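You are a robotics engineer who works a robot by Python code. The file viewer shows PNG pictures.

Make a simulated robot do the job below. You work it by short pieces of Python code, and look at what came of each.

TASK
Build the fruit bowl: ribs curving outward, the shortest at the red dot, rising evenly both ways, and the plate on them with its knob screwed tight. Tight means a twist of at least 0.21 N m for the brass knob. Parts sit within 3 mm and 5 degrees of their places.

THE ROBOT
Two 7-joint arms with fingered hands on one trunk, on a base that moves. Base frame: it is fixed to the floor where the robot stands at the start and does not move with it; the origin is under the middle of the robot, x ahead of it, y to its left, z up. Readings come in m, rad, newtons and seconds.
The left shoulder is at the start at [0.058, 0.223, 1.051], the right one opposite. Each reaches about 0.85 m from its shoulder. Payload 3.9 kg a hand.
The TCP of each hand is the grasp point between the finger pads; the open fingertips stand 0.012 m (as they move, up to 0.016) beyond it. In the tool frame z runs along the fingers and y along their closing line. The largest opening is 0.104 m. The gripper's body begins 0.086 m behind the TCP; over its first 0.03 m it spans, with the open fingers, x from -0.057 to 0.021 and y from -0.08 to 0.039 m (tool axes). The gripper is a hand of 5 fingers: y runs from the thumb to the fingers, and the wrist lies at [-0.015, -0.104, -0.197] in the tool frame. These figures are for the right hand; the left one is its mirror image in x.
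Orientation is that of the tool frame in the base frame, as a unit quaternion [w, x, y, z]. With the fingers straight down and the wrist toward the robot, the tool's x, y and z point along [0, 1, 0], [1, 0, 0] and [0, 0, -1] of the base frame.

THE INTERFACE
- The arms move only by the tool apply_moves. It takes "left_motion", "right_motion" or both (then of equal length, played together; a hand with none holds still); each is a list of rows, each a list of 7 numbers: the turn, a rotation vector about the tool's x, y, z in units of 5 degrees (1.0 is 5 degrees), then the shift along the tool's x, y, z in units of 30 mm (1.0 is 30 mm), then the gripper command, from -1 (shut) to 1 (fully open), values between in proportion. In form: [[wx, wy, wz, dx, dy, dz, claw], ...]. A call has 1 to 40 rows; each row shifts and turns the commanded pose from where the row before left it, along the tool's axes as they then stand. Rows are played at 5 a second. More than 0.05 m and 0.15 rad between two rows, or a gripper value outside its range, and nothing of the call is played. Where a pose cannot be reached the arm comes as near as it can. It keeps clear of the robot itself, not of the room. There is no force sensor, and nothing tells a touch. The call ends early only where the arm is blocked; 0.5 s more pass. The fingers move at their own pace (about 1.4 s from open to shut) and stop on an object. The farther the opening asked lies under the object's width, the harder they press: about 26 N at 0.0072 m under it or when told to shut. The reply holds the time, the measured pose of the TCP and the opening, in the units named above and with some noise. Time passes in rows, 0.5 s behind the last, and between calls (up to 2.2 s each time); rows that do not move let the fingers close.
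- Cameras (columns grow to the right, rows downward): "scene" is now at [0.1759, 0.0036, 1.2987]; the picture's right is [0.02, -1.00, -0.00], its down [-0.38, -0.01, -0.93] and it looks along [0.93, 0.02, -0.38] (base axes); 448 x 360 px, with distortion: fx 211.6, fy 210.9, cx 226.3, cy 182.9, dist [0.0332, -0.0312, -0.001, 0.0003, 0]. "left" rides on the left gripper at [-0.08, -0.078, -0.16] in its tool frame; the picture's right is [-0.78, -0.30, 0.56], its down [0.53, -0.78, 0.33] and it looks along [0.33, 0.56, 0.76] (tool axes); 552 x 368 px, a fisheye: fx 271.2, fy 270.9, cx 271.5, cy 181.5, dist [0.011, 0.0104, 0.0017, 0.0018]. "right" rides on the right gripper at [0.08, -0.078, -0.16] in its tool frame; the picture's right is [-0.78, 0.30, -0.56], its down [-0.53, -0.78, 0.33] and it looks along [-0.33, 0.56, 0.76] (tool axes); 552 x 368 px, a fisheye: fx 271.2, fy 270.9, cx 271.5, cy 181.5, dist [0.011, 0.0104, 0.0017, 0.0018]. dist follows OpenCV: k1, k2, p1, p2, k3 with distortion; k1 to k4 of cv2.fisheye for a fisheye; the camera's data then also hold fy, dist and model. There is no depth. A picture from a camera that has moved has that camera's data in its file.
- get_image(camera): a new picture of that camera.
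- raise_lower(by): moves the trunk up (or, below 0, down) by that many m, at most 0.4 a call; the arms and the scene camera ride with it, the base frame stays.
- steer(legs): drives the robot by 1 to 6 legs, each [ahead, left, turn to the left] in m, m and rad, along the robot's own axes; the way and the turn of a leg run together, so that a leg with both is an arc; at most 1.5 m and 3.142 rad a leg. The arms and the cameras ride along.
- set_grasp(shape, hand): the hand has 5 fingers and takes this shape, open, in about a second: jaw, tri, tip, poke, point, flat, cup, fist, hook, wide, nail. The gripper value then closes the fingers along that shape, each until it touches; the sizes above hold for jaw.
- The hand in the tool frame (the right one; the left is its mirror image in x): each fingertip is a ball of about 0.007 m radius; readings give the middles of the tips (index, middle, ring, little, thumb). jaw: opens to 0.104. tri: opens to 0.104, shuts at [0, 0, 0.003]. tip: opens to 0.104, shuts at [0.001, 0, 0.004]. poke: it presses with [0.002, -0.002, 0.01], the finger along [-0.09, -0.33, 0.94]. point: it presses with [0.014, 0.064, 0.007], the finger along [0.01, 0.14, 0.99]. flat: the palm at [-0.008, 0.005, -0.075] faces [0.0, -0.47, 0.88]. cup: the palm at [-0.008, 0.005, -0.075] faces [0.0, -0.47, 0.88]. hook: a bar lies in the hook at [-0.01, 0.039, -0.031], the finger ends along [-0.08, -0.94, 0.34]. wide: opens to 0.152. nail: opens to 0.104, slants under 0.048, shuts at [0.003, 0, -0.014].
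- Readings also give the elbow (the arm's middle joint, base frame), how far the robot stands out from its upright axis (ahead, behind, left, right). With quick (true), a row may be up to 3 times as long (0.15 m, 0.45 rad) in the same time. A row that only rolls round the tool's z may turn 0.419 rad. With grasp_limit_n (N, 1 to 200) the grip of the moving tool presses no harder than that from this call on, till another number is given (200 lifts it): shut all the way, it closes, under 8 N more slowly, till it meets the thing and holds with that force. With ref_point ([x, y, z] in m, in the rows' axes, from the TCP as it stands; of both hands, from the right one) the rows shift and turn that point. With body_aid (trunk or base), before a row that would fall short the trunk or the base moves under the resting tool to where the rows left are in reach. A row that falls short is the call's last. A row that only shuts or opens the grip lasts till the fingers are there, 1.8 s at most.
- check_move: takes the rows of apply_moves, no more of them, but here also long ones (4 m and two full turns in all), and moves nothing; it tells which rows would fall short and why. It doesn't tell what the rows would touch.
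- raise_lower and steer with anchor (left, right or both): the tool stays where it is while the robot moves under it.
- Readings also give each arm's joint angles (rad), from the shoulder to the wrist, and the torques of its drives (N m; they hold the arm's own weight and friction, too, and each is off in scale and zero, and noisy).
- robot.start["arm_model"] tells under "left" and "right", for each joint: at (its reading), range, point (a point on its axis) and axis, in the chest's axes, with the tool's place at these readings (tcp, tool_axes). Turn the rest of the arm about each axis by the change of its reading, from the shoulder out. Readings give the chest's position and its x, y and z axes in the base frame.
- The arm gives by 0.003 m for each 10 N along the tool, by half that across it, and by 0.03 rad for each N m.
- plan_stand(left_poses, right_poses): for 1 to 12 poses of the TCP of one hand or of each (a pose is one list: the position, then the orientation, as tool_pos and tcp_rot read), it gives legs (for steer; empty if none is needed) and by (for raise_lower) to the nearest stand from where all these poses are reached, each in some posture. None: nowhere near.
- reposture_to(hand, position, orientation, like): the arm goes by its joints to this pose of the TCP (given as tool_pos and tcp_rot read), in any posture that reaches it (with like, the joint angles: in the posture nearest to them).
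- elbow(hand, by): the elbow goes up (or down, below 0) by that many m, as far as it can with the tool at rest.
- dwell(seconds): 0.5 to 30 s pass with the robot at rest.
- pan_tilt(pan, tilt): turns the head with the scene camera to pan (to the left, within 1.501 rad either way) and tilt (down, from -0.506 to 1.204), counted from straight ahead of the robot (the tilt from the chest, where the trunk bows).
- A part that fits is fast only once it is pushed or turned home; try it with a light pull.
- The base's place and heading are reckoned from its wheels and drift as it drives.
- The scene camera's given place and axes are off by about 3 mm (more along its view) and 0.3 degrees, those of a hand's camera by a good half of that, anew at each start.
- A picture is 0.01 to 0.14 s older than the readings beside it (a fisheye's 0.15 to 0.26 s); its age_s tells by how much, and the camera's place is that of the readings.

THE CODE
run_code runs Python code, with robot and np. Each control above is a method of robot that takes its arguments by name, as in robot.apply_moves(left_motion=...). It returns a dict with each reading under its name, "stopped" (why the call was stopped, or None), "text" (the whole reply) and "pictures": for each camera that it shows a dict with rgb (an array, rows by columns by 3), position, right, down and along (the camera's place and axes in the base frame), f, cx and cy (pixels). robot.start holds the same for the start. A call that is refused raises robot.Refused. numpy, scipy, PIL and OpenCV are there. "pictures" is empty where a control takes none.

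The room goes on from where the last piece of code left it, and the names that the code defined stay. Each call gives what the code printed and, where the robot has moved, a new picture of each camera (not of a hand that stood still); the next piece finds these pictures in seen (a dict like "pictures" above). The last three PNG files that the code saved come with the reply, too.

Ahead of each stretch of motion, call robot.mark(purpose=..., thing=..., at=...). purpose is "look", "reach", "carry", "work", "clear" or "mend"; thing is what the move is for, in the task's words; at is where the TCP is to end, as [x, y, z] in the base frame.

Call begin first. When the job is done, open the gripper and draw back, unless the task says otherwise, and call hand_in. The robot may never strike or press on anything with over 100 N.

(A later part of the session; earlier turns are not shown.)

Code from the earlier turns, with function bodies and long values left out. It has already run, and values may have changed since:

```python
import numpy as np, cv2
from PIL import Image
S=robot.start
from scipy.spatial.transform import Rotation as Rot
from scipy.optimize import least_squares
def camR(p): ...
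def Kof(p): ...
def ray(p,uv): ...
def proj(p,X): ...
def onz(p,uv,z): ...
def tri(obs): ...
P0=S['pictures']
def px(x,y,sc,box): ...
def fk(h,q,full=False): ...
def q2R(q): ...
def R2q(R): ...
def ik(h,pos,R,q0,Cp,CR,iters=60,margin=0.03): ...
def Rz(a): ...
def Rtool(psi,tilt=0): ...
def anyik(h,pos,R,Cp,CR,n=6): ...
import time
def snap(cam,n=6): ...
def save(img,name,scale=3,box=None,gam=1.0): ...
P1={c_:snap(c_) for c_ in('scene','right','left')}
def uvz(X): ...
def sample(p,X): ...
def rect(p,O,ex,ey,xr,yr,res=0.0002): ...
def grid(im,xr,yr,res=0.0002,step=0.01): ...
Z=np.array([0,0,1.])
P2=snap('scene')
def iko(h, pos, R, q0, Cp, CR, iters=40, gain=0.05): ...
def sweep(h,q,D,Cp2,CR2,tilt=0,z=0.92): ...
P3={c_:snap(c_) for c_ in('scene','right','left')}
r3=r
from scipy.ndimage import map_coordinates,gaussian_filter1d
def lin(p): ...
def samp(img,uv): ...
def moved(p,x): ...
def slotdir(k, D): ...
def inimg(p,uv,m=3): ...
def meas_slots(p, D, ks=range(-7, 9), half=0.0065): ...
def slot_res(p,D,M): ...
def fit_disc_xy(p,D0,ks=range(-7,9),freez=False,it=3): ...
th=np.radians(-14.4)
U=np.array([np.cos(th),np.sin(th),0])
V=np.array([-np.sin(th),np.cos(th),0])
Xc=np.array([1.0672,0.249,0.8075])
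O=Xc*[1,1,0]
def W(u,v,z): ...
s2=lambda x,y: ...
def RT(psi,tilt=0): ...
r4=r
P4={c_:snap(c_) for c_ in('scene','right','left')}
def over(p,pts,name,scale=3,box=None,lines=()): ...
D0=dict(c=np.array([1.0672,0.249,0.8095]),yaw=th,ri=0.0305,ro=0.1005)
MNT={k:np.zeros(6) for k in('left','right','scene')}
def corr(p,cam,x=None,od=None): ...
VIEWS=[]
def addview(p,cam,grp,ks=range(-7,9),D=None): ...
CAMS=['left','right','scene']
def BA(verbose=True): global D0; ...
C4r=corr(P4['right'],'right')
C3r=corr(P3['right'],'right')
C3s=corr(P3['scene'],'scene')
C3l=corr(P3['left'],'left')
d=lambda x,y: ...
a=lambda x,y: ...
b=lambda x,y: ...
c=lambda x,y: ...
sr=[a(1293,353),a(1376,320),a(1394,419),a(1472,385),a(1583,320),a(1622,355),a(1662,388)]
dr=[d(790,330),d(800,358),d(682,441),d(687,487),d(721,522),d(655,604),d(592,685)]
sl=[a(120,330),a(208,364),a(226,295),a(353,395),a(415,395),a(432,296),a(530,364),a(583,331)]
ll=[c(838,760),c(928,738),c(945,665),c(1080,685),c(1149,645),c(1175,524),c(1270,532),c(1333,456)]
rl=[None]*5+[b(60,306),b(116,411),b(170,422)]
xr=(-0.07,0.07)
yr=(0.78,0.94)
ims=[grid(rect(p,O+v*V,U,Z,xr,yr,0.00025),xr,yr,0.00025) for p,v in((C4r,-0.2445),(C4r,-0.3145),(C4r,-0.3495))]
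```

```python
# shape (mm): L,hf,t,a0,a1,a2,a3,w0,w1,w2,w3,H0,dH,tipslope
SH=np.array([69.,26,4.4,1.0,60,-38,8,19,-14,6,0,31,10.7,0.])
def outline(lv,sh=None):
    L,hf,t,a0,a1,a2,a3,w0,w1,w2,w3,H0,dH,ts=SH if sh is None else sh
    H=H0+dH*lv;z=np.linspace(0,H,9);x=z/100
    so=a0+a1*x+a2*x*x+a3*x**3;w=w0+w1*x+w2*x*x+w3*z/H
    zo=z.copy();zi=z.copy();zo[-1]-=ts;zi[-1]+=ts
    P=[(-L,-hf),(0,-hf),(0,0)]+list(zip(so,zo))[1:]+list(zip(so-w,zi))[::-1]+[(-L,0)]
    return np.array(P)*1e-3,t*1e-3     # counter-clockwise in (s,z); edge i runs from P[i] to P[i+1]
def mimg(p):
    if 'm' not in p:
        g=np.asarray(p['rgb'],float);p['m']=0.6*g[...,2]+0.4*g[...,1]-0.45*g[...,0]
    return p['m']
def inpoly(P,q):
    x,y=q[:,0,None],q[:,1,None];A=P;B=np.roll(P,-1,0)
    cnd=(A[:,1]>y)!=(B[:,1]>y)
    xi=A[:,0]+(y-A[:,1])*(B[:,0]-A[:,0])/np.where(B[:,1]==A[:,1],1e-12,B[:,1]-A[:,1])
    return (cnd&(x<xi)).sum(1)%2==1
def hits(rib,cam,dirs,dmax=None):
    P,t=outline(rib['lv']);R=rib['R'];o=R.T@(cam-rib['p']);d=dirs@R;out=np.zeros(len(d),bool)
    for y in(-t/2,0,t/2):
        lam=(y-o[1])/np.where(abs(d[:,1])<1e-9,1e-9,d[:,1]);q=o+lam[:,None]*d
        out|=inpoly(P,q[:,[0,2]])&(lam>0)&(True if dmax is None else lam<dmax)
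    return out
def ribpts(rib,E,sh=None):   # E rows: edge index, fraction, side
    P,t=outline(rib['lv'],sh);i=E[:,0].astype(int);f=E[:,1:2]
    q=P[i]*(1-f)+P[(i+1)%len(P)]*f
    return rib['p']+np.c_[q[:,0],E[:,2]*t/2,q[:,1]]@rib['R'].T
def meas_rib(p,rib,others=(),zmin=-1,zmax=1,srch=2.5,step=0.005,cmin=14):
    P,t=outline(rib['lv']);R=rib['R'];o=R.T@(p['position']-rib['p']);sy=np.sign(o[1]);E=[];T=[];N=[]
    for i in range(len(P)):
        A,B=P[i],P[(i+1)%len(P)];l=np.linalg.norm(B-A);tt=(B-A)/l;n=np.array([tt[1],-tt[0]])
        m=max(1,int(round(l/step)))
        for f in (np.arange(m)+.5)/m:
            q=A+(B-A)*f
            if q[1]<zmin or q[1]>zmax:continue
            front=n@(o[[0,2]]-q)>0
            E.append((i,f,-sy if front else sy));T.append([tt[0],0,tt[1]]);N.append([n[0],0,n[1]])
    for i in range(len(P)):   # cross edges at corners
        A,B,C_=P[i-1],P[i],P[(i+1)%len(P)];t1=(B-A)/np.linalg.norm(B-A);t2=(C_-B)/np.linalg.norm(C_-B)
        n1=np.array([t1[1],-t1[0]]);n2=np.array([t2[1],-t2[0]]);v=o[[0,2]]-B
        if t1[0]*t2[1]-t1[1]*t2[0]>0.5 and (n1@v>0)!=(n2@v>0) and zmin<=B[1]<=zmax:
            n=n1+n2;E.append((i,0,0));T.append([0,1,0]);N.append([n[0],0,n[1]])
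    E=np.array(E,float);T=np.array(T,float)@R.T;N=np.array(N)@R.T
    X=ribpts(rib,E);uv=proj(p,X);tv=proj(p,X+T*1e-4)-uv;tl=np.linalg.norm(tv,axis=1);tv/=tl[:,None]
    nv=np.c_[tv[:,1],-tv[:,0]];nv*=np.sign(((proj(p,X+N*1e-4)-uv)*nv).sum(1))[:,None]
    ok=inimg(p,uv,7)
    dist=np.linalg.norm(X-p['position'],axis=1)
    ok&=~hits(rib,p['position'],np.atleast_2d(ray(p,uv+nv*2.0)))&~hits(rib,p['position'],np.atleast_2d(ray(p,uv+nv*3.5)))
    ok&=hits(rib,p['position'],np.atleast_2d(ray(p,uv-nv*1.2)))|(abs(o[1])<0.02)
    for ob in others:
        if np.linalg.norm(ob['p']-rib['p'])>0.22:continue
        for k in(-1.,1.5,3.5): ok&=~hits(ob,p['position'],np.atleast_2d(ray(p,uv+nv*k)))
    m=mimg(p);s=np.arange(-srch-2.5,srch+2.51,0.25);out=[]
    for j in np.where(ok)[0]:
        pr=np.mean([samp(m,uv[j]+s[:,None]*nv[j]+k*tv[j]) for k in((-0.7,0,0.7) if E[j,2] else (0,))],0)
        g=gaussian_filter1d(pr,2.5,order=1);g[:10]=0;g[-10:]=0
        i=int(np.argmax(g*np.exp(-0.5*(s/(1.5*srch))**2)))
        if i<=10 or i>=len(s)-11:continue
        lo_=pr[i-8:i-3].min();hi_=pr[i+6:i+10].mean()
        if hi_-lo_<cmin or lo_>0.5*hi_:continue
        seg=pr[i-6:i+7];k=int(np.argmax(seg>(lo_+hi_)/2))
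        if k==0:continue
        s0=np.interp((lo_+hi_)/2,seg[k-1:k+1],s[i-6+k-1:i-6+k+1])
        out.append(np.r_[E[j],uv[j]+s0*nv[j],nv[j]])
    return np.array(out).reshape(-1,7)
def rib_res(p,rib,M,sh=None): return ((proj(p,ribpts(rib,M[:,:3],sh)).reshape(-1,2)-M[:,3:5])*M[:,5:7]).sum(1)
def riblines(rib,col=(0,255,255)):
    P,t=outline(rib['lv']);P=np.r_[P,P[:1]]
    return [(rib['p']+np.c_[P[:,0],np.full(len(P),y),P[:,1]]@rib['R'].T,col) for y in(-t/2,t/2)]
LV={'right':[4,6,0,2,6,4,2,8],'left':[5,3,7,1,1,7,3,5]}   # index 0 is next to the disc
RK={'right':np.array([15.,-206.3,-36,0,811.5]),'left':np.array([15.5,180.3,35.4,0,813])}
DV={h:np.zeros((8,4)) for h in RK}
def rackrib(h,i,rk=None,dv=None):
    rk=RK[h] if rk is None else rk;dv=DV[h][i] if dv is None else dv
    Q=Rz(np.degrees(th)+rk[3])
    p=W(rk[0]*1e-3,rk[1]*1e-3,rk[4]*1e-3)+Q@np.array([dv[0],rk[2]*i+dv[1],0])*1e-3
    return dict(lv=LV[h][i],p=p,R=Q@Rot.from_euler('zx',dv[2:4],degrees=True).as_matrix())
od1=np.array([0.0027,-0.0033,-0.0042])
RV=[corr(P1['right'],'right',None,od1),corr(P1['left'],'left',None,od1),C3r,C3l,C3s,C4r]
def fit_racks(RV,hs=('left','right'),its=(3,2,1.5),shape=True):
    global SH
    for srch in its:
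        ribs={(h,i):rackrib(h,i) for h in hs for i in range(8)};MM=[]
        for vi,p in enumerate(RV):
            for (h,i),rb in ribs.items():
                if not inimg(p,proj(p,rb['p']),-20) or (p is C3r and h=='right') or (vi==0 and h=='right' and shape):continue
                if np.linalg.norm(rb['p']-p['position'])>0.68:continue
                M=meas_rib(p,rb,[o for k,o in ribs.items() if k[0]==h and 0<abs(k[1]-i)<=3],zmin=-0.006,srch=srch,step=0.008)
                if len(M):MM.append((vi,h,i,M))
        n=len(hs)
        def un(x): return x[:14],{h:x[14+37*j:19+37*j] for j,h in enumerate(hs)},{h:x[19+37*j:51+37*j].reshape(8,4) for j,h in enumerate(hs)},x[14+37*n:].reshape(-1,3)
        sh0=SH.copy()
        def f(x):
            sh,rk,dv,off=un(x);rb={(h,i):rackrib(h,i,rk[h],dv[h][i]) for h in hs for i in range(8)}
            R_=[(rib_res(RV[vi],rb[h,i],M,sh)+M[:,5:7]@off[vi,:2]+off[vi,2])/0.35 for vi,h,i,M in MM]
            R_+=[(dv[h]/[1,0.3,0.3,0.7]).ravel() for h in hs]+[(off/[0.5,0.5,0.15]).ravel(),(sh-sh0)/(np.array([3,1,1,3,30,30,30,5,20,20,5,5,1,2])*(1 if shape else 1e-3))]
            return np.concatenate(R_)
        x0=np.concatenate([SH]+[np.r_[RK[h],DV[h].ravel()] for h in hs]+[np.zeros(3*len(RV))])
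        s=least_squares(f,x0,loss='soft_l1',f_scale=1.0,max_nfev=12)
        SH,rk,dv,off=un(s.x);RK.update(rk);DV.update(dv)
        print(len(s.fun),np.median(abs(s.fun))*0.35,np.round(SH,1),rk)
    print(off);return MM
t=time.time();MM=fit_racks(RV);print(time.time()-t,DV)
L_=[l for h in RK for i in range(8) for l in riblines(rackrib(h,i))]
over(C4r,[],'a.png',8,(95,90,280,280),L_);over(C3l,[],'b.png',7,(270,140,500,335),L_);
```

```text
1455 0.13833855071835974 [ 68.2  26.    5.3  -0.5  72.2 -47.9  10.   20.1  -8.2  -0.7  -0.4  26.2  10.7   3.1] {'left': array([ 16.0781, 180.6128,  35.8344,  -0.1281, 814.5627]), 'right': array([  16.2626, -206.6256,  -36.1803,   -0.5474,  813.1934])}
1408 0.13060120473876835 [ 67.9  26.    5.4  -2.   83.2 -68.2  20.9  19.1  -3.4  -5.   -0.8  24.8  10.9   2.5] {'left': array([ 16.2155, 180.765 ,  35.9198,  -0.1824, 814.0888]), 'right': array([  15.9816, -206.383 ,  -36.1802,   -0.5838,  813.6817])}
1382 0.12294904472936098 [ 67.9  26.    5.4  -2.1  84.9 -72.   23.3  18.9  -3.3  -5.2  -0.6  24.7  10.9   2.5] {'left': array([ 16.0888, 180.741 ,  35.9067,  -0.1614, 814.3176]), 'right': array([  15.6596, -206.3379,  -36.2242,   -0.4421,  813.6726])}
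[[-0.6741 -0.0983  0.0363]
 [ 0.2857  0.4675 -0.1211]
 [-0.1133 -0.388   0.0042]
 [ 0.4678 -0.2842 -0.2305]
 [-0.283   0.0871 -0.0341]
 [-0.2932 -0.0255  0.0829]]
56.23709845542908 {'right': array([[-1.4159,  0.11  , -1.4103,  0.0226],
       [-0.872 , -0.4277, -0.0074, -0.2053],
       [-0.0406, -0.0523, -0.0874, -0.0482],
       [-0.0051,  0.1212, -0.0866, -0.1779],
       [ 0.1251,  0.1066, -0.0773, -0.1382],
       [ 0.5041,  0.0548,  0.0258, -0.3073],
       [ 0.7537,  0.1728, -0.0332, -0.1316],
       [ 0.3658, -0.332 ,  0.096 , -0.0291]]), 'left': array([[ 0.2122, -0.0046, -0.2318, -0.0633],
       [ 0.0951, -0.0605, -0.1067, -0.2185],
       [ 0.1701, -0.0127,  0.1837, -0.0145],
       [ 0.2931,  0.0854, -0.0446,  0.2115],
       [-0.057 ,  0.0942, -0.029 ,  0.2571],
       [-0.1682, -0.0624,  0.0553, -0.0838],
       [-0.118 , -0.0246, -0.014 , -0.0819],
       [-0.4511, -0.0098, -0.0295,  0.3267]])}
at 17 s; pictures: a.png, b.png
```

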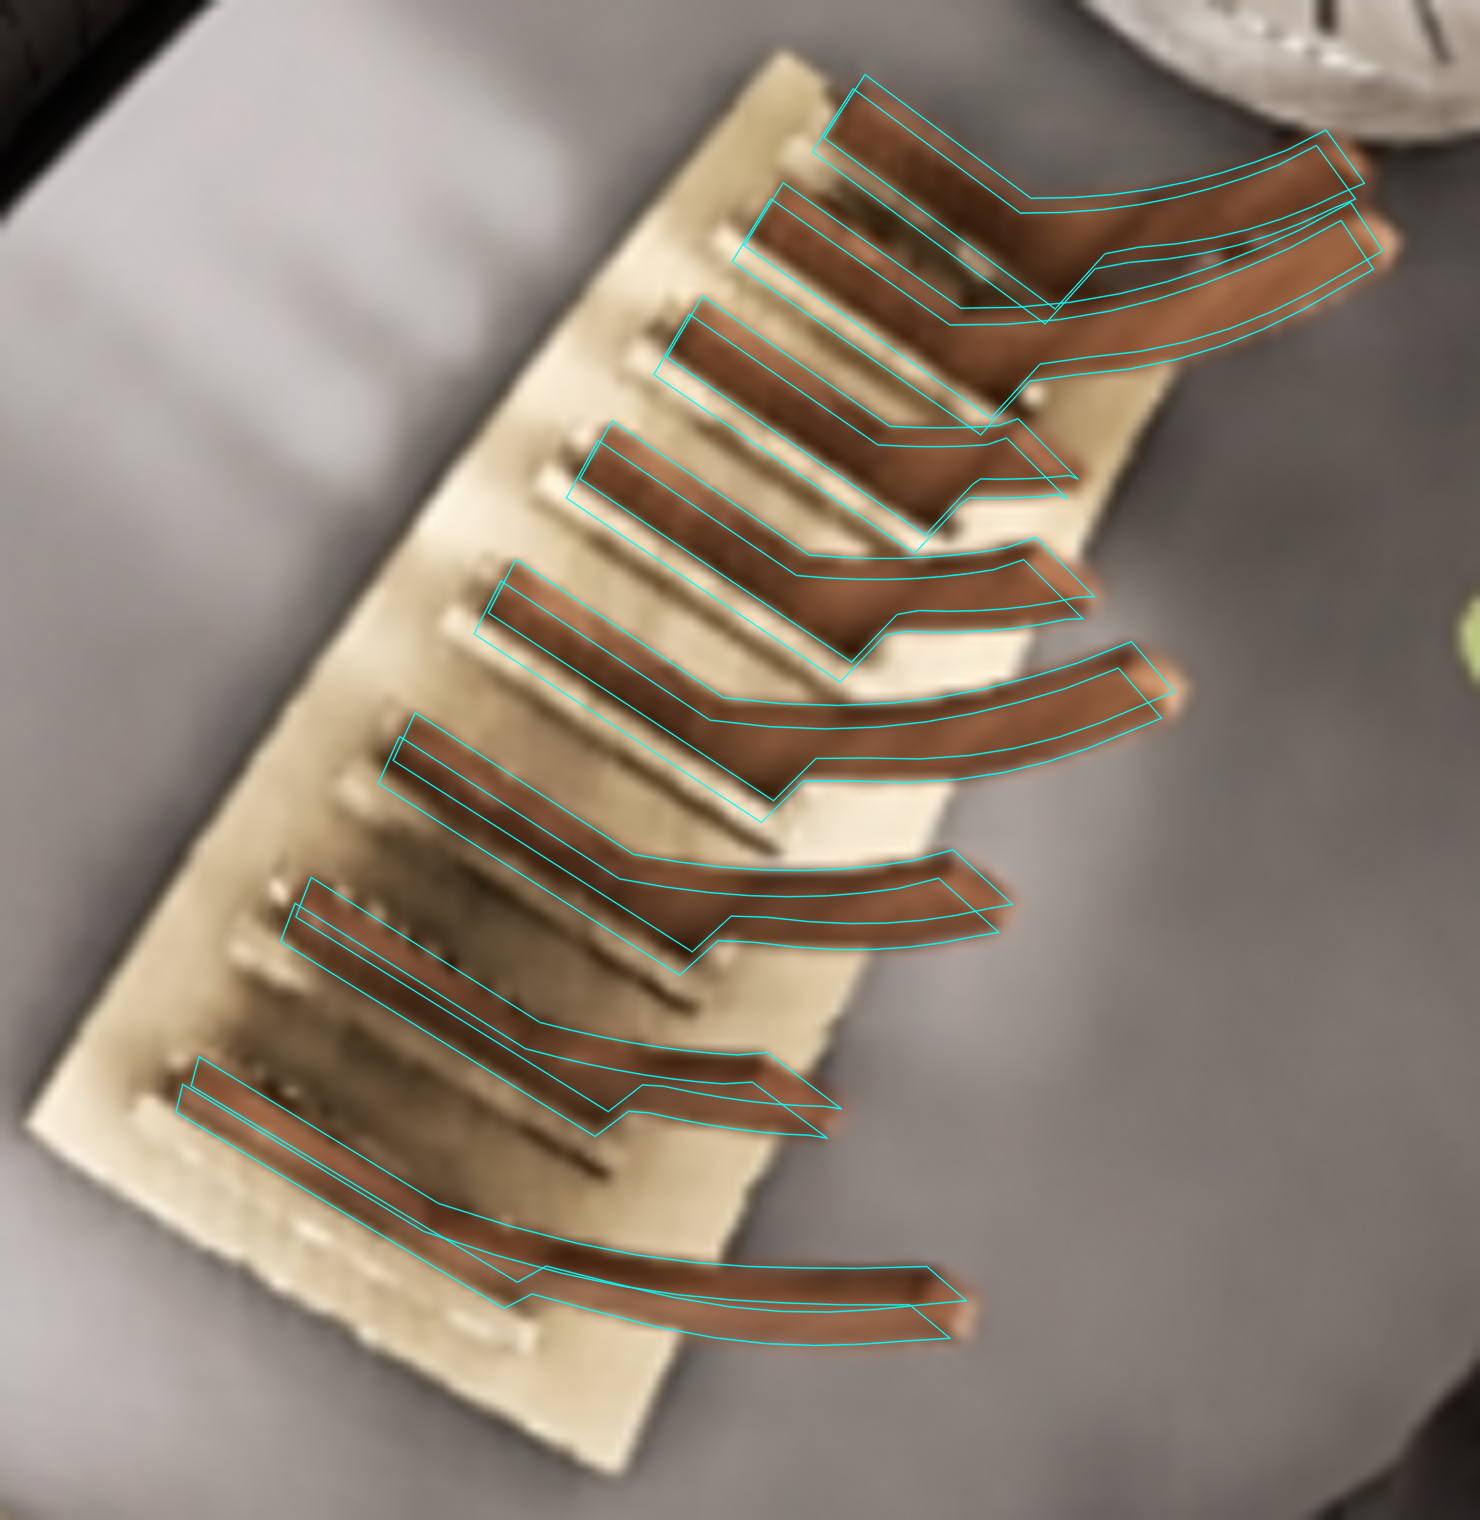

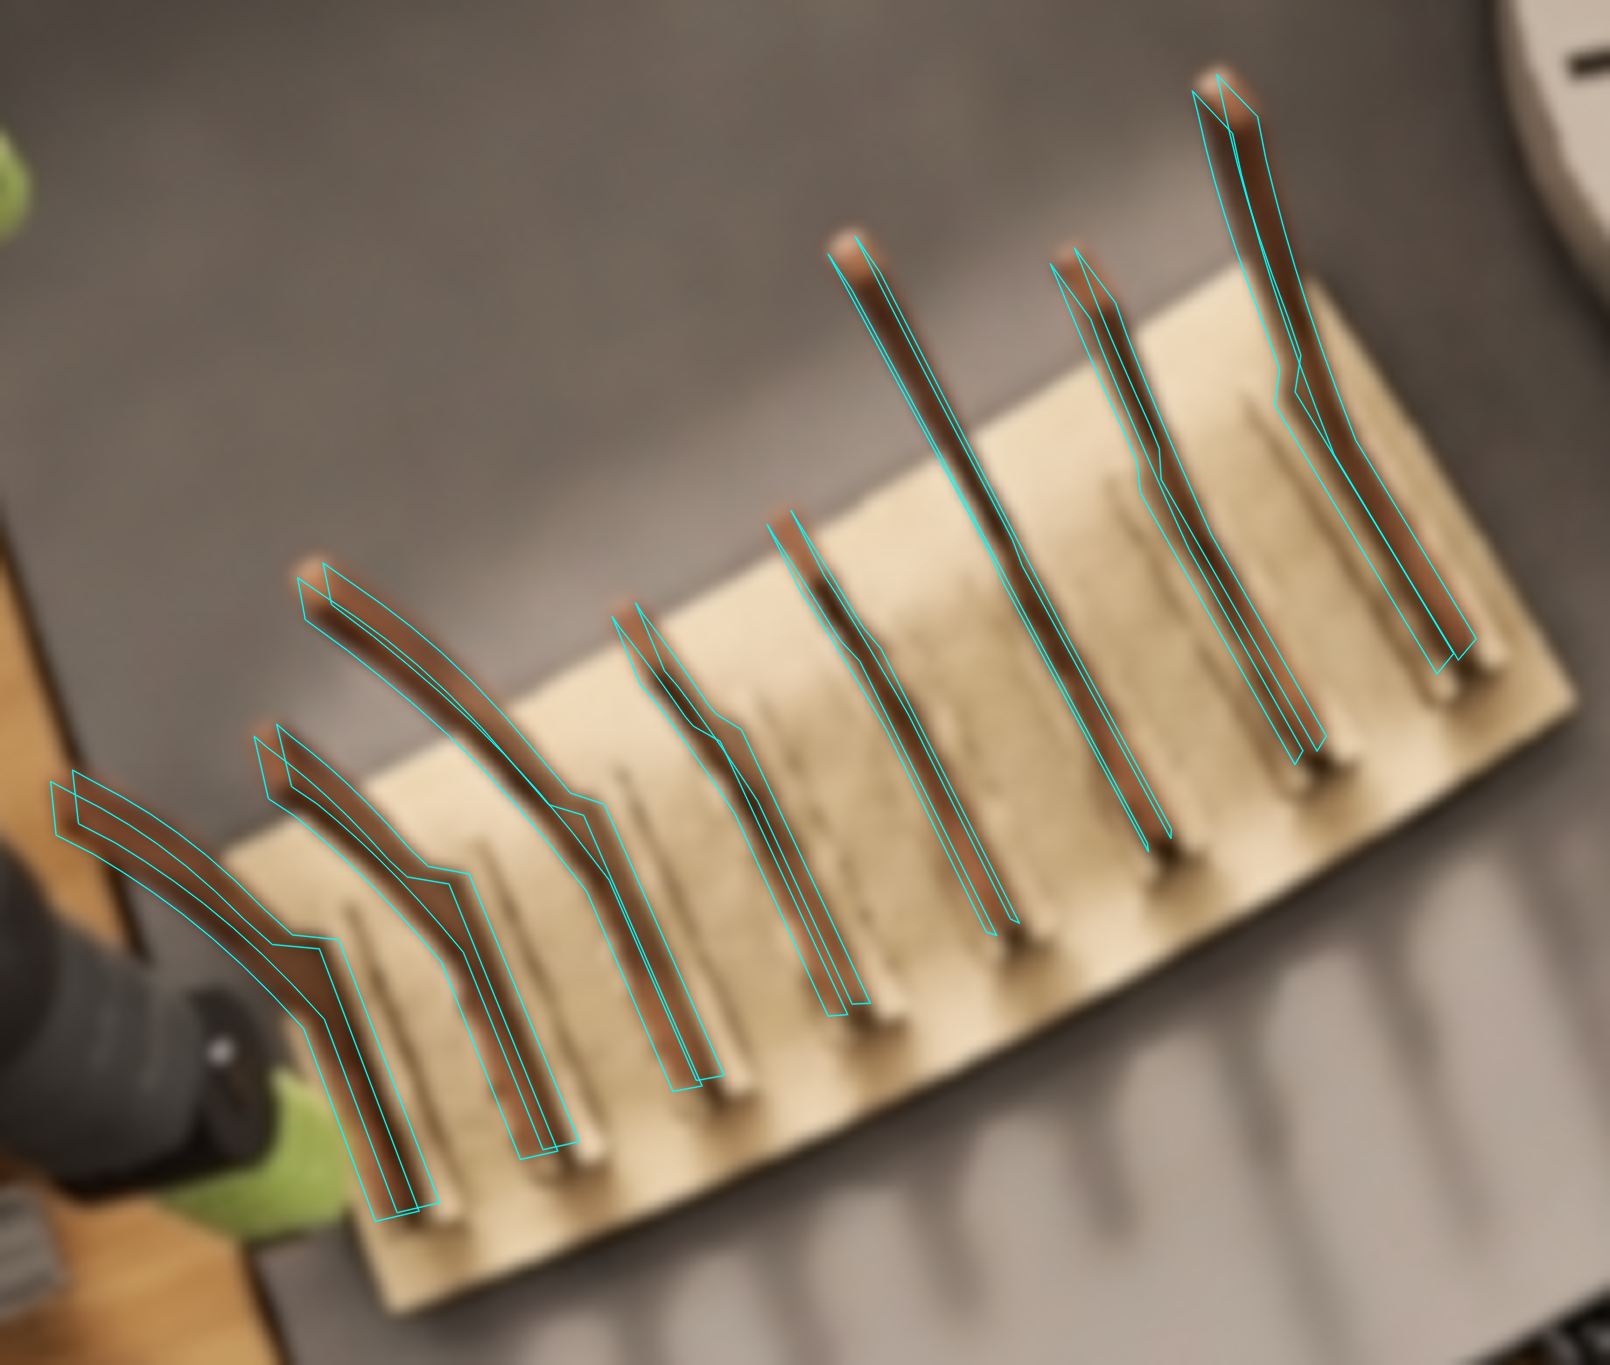

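```python
MLOG={'left':[],'right':[]}
def logm(r,pics):
    for h in MLOG:
        if h in pics:
            R=q2R(r[h+'_tcp_rot']);p=pics[h]
            MLOG[h].append((R.T@(p['position']-r[h+'_tool_pos']),R.T@camR(p)))
logm(S,P0);logm(r3,P3);logm(r4,P4)
MX=np.diag([-1.,1,1])
def mount(h):
    Rs=[m[1] for m in MLOG['right']]+[MX@m[1]@MX for m in MLOG['left']]
    u_,_,vt=np.linalg.svd(np.mean(Rs,0));R=u_@vt;p=np.array([0.08,-0.078,-0.16])
    return (p,R) if h=='right' else (MX@p,MX@R@MX)
MOUNT={h:mount(h) for h in MLOG}
def toolpose(h,p=None):
    p=p or robot.get_image(camera=h)['pictures'][h]
    u_,_,vt=np.linalg.svd(camR(p));R=u_@vt@MOUNT[h][1].T
    return p['position']-R@MOUNT[h][0],R
def yawof(R):
    y=R[:,1];return np.degrees(np.arctan2(y@V,y@U))
def claw(w): return float(np.clip(2*w/0.104-1,-1,1))
GR={'left':1.0,'right':1.0}
def torows(p0,R0_,path):
    rows=[];p,R=p0,R0_
    for q,Q,g in path:
        rv=Rot.from_matrix(R.T@Q).as_rotvec();d=R.T@(q-p)
        rows.append([float(x) for x in np.r_[np.degrees(rv)/5,d/0.03,g]]);p,R=q,Q
    return rows
def ease(n):
    t=np.arange(1,n+1)/n;return 0.6*(3*t*t-2*t**3)+0.4*t
def line(p0,R0_,p1,R1,g0,g1=None,vmax=0.03,n=None):
    rv=Rot.from_matrix(R1@R0_.T).as_rotvec();g1=g0 if g1 is None else g1
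    n=n or max(1,int(np.ceil(1.3*max(np.linalg.norm(p1-p0)/vmax,np.linalg.norm(rv)/0.14))))
    return [(p0+(p1-p0)*s,Rot.from_rotvec(rv*s).as_matrix()@R0_,g0+(g1-g0)*s) for s in ease(n)]
LAST={}
def play(paths,poses=None,**kw):
    n=max(len(v) for v in paths.values());rows={}
    for h,pa in paths.items():
        p0,R0_=poses[h] if poses else toolpose(h)
        pa=list(pa)+[pa[-1]]*(n-len(pa));rows[h]=torows(p0,R0_,pa)
    k=int(np.ceil(n/40));m=int(np.ceil(n/k))
    for i in range(0,n,m):
        r=robot.apply_moves(**{h+'_motion':rows[h][i:i+m] for h in rows},**kw)
        if r['stopped']:print('STOPPED',r['stopped'],r['text'][:600]);break
    pics={h:robot.get_image(camera=h)['pictures'][h] for h in MLOG};logm(r,pics)
    for h,pa in paths.items():
        GR[h]=pa[-1][2];p,R=toolpose(h,pics[h])
        print(h,'at',np.round(uvz(p)*1e3,1),'off mm',np.round((uvz(p)-uvz(pa[-1][0]))*1e3,2),'deg',np.round(np.degrees(Rot.from_matrix(R@pa[-1][1].T).as_rotvec())@np.c_[U,V,Z],2),'w',r[h+'_width'])
    LAST['r']=r;return r
def pinchpt(lv,dep=0.010):
    L,hf,t,a0,a1,a2,a3,w0,w1,w2,w3,H0,dH,ts=SH
    H=H0+dH*lv;z=H-dep*1e3;x=z/100
    return np.array([a0+a1*x+a2*x*x+a3*x**3-(w0+w1*x+w2*x*x+w3*z/H)/2,0,z])*1e-3
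SG={'right':1,'left':-1}
def grasp_pose(h,i):
    rb=rackrib(h,i,dv=DV[h][i]*[1,1,0,0]);R=RT(SG[h]*90+RK[h][3])
    return rb['p']+rb['R']@pinchpt(rb['lv'])-R@[0,0,0.003],R
robot.mark(purpose="reach",thing="tallest rib",at=grasp_pose('right',7)[0].tolist())
r=robot.set_grasp(shape="tip",hand="left")
pr,Rr=toolpose('right');pl,Rl=toolpose('left')
gp,gR=grasp_pose('right',7);lp,lR=grasp_pose('left',2)
print(uvz(gp),uvz(lp))
pa={'right':line(pr,Rr,gp+0.035*Z,gR,1,claw(0.024),n=15),'left':line(pl,Rl,lp+0.04*Z,lR,1,claw(0.024),n=15)}
print(robot.check_move(left_motion=torows(pl,Rl,pa['left']),right_motion=torows(pr,Rr,pa['right']))['text'])
r=play(pa);print(r['text'])
```

```text
[ 0.0436 -0.4605  0.9189] [0.0441 0.2525 0.9086]
every row is in reach
left fingertips at the last pose, as now bent (base frame): [[1.155, 0.427, 0.949], [1.179, 0.484, 0.997], [1.196, 0.483, 1.005], [1.208, 0.482, 1.008], [1.185, 0.54, 0.949]]
right fingertips at the last pose, as now bent (base frame): [[1.009, -0.152, 0.953], [1.002, -0.215, 1.002], [1.017, -0.223, 1.01], [1.028, -0.226, 1.017], [0.979, -0.266, 0.953]]
right at [  43.3 -460.   955.1] off mm [-0.35  0.46  1.25] deg [0.06 0.05 0.1 ] w 0.0221
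left at [ 42.  251.9 950.1] off mm [-2.1  -0.53  1.53] deg [-0.08  0.15  0.1 ] w 0.0232
clock: 21.8
left_tool_pos: [1.1696, 0.4827, 0.9504]
left_tcp_rot: [-0.001, 0.992, -0.127, -0.002]
left_width: 0.0232
left_shape: tip
left_fingertips: [[0.0002, 0.0185, 0.0042], [0.009, -0.0036, -0.0469], [0.0248, -0.0067, -0.055], [0.0377, -0.0085, -0.0627], [-0.0001, -0.0206, 0.0025]]
left_joint angles: [1.274, 0.864, -0.548, 1.669, 1.838, -1.822, -0.775]
left_joint torques: [12.92, 2.82, 5.53, 1.58, 0.44, 0.4, -0.15]
left_elbow: [1.027, 0.7385, 0.9675]
right_tool_pos: [0.9936, -0.2081, 0.9542]
right_tcp_rot: [-0.001, 0.129, 0.992, -0.001]
right_width: 0.0221
right_shape: tip
right_fingertips: [[0.0, 0.0186, 0.0039], [-0.0087, -0.0042, -0.0466], [-0.0251, -0.0073, -0.0563], [-0.0358, -0.0086, -0.0624], [0.0007, -0.02, 0.0026]]
right_joint angles: [2.133, 1.23, -1.798, 1.169, 2.29, -1.751, -1.501]
right_joint torques: [10.22, -5.96, 5.93, -0.37, 0.44, -0.16, -0.03]
right_elbow: [0.7033, -0.2009, 1.0954]
left joints allow a turn about the tool's z of: [2.094, -4.014]
right joints allow a turn about the tool's z of: [4.363, -0.873]
trunk travel left (down, up): [-0.175, 0.216]
robot x, y, heading: [0.6546, 0.3528, -0.24]
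stands out: [0.534, 0.423, 0.543, 0.62]
chest position: [0.6781, 0.3465, 1.0573]
chest axes: [[0.9571, -0.2371, -0.1667], [0.2406, 0.9706, 0.0007], [0.1617, -0.0408, 0.986]]
head pan, tilt: [0.002, 0.848]
at 22 s; pictures: scene, right, left
```

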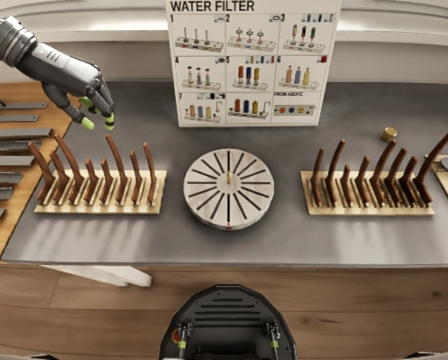

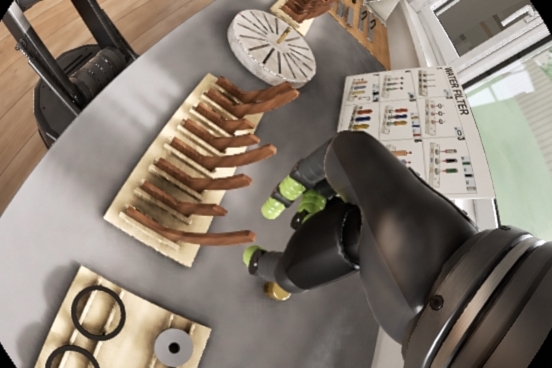

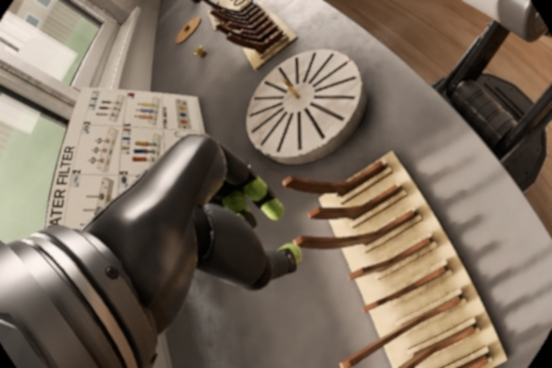

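```python
r5=r
P5={c_:snap(c_,4) for c_ in('right','left')}
print(addview(P5['right'],'right',0),addview(P5['left'],'left',0));BA()
def fit_one(h,i,views,present=None):
    # place of one rib in its rack from the given corrected views
    for srch in(3,1.5):
        rb=rackrib(h,i);oth=[rackrib(h,j) for j in range(8) if 0<abs(j-i)<=3 and (present is None or j in present)]
        Ms=[meas_rib(p,rb,oth,zmin=-0.004,srch=srch) for p in views]
        d0=DV[h][i].copy()
        s=least_squares(lambda x:np.concatenate([rib_res(p,rackrib(h,i,dv=x),M)/0.35 for p,M in zip(views,Ms) if len(M)]+[x/[1.5,1.5,0.4,0.5]]),d0,loss='soft_l1')
        DV[h][i]=s.x
    return s.x,[len(M) for M in Ms],np.median(abs(s.fun))*0.35
for h,i,nm in(('right',7,'a.png'),('left',2,'b.png')):
    p=corr(P5[h],h);print(h,fit_one(h,i,[p]))
    tp,tR=toolpose(h);ft=np.array(r5[h+'_fingertips'])
    gp,gR=grasp_pose(h,i);print(uvz(gp))
    over(p,[tp+tR@ft[0],tp+tR@ft[4],tp,gp-0.003*Z],nm,7,(110,150,330,300) if h=='right' else (220,150,440,300),riblines(rackrib(h,i)))
```

```text
(38, np.float64(0.339)) (108, np.float64(0.266))
disc [-0.0044 -0.      0.8116] -14.647540307214491 0.03009145422487501 sd [0.0002 0.0002 0.0013 0.0007 0.0001] rms 0.39236540907830936
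left [-1.8791  0.3497 -6.2179] [0.0125 0.0766 0.062 ] -0.6059281063933694
right [ 0.9033  1.7987 -2.8478] [-0.1691 -0.0944  0.1419] -0.41904491619887413
scene [-5.502   2.2977  1.9221] [-0.323   0.2363  0.3049] -0.46797904980911115
od [ 0.0027 -0.0029 -0.0037]
[('r', 0.3), ('l', 0.22), ('s', 0.21), ('s', 0.2), ('r', 0.27), ('l', 0.55), ('s', 0.41), ('r', 0.51), ('l', 0.55), ('s', 0.38), ('r', 0.8), ('l', 0.27)]
right (array([ 2.0509,  0.4481, -0.6493, -0.51  ]), [56], np.float64(0.22999512525292823))
[ 0.0453 -0.4597  0.9189]
left (array([-0.7254,  1.5322, -0.5461, -0.3946]), [61], np.float64(0.19886561583838014))
[0.0432 0.254  0.9086]
at 22 s; pictures: a.png, b.png
```

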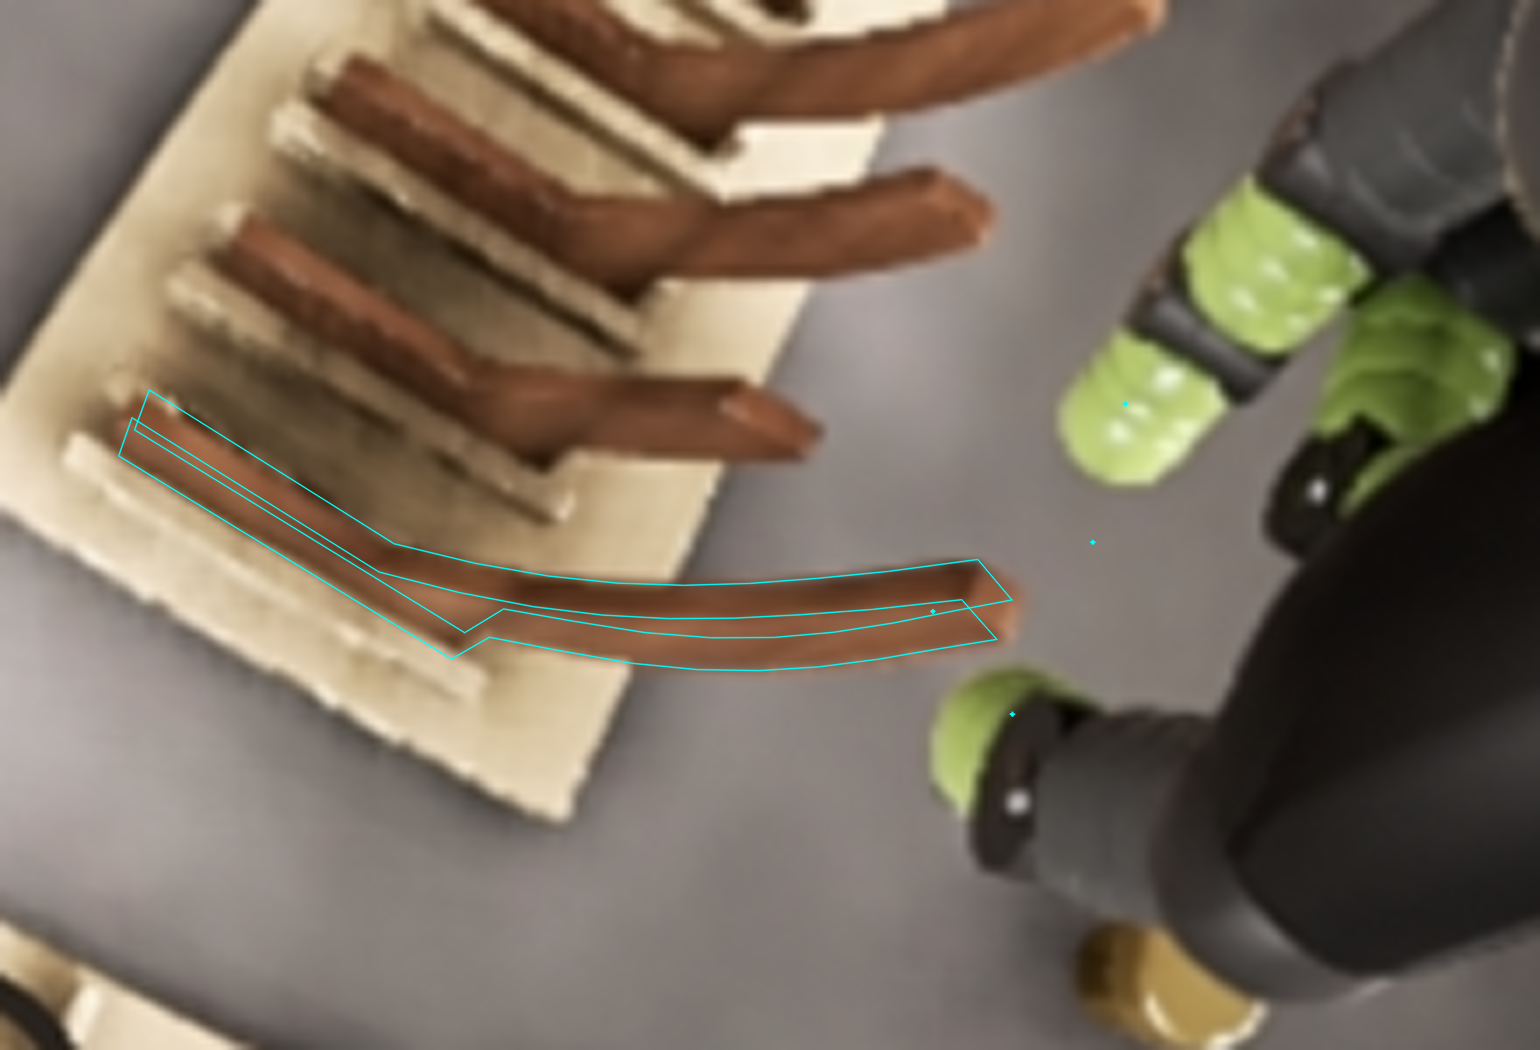

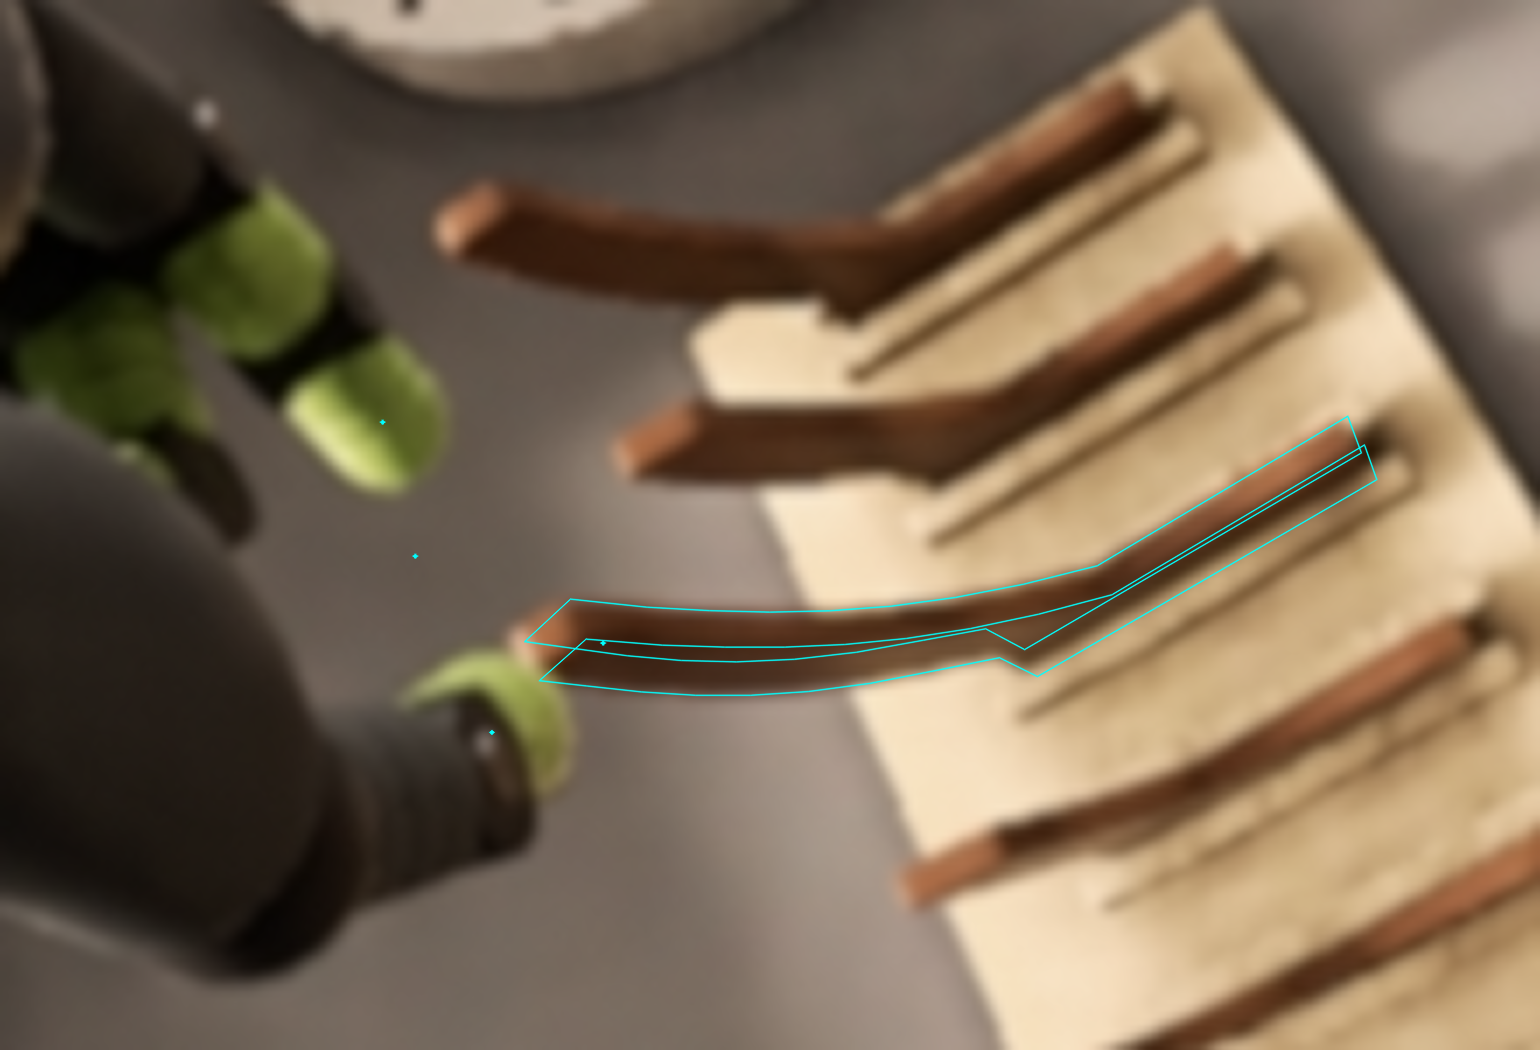

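```python
gp,gR=grasp_pose('right',7);gp=gp-0.0007*U
robot.mark(purpose="reach",thing="tallest rib",at=gp.tolist())
pr,Rr=toolpose('right')
pa=line(pr,Rr,gp,gR,claw(0.024),claw(0.018),n=4)+[(gp,gR,-1.0)]*2
r=play({'right':pa},grasp_limit_n=15)
print(r['right_fingertips'],r['clock'])
P6=snap('right',4);p=corr(P6,'right')
tp,tR=toolpose('right');ft=np.array(r['right_fingertips'])
over(p,[tp+tR@ft[0],tp+tR@ft[4],tp],'a.png',7,(100,150,330,300),riblines(rackrib('right',7)));
```

```text
right at [  44.4 -459.7  918. ] off mm [-0.2   0.04 -0.86] deg [ 0.09  0.01 -0.07] w 0.0
[[0.0004, 0.0046, 0.003], [-0.0082, -0.004, -0.0515], [-0.0248, -0.0071, -0.0596], [-0.0367, -0.0079, -0.0662], [-0.0006, -0.0093, 0.0026]] 24.2
at 24 s; pictures: scene, right, a.png
```

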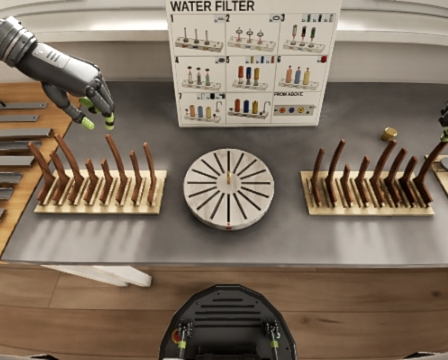

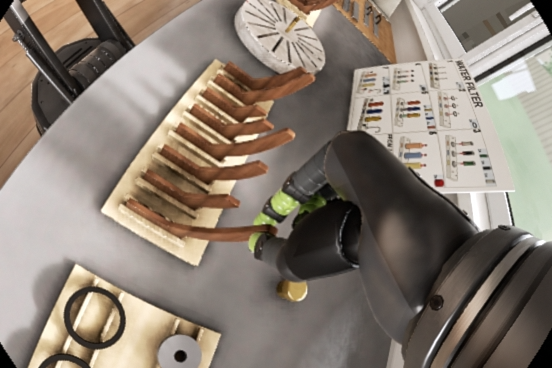

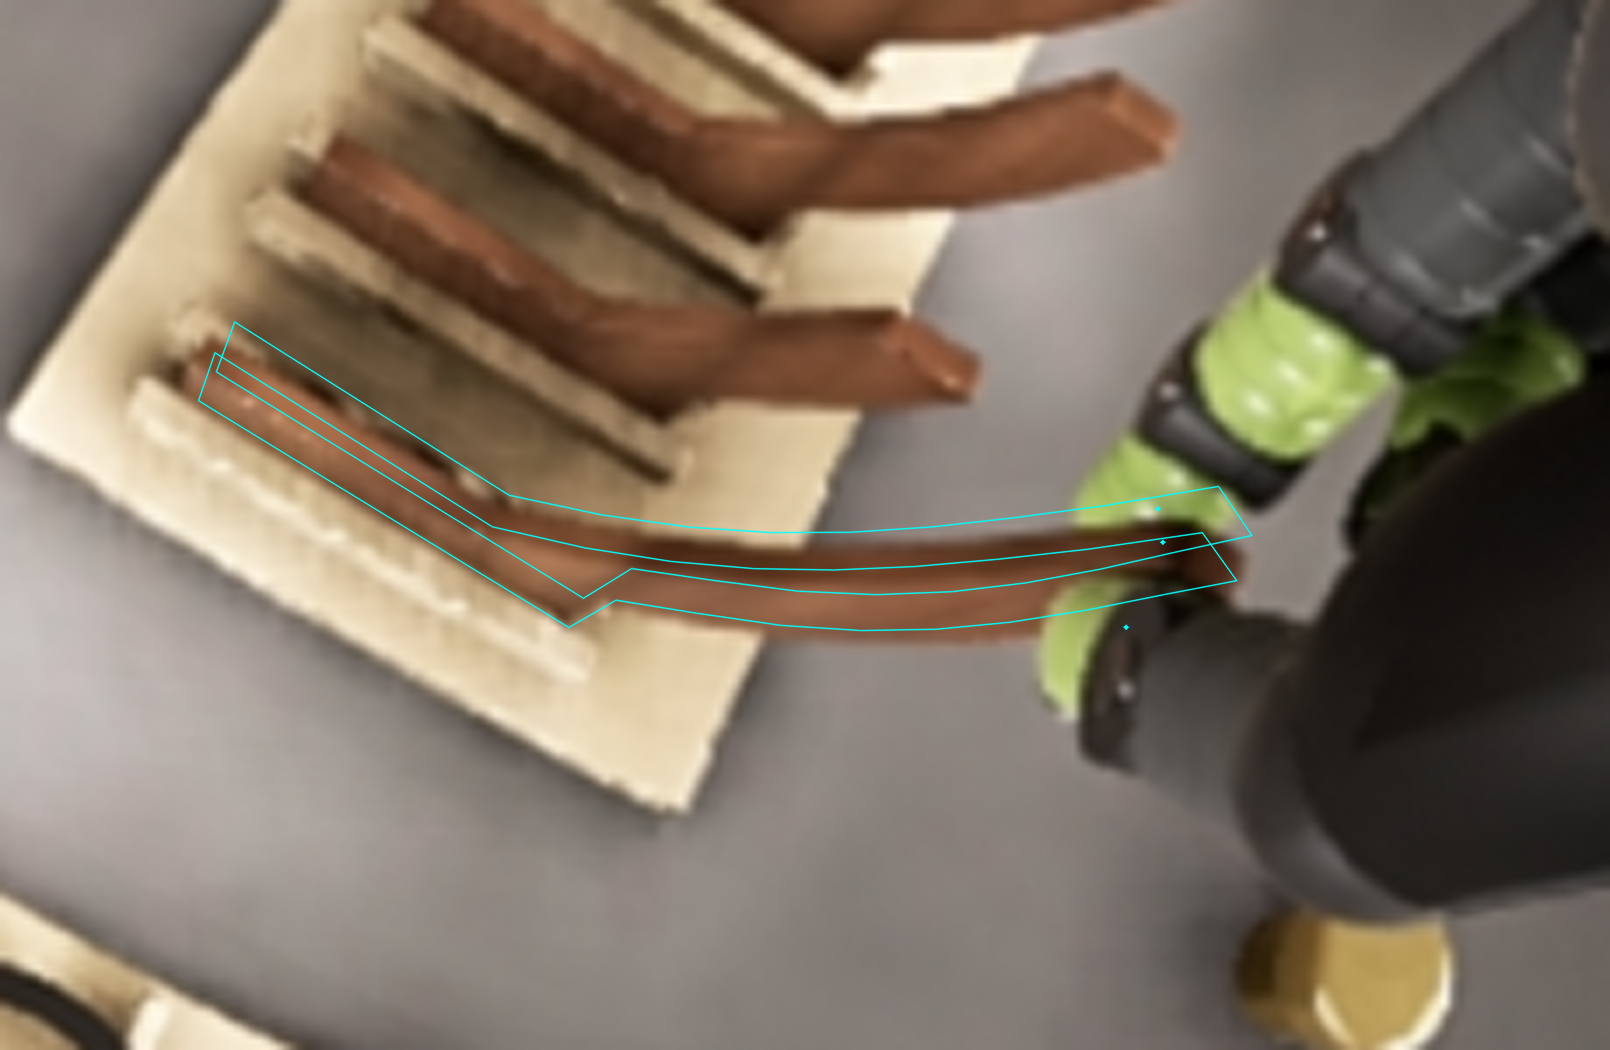

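```python
def inhand_nominal(h,i,tp,tR):
    rb=rackrib(h,i,dv=DV[h][i]*[1,1,0,0]);return dict(lv=rb['lv'],p=tR.T@(rb['p']-tp),R=tR.T@rb['R'])
IH={'right':inhand_nominal('right',7,tp,tR)}
print(IH)
pr,Rr=toolpose('right')
robot.mark(purpose="carry",thing="tallest rib",at=W(0.125,0,0.92).tolist())
pa=line(pr,Rr,pr+0.025*Z,Rr,-1,n=3)+line(pr+0.025*Z,Rr,W(0.075,-0.43,1.06),Rr,-1,n=5)
r=play({'right':pa})
print(r['right_fingertips'])
P7=snap('right',4);p=corr(P7,'right');tp,tR=toolpose('right')
def toworld(ih,tp,tR): return dict(lv=ih['lv'],p=tp+tR@ih['p'],R=tR@ih['R'])
over(p,[],'a.png',7,(100,150,330,300),riblines(toworld(IH['right'],tp,tR)));
```

```text
{'right': {'lv': 8, 'p': array([ 0.0287, -0.0002,  0.1043]), 'R': array([[-1.    ,  0.0012,  0.0001],
       [ 0.0012,  1.    ,  0.0015],
       [-0.0001,  0.0015, -1.    ]])}}
right at [  75.3 -430.6 1061.6] off mm [ 0.28 -0.56  1.64] deg [-0.06  0.06  0.08] w 0.0
[[0.0004, 0.0046, 0.003], [-0.0086, -0.0033, -0.0574], [-0.0246, -0.0043, -0.0668], [-0.0371, -0.0049, -0.0709], [0.0, -0.0091, 0.0034]]
at 27 s; pictures: scene, right, a.png
```

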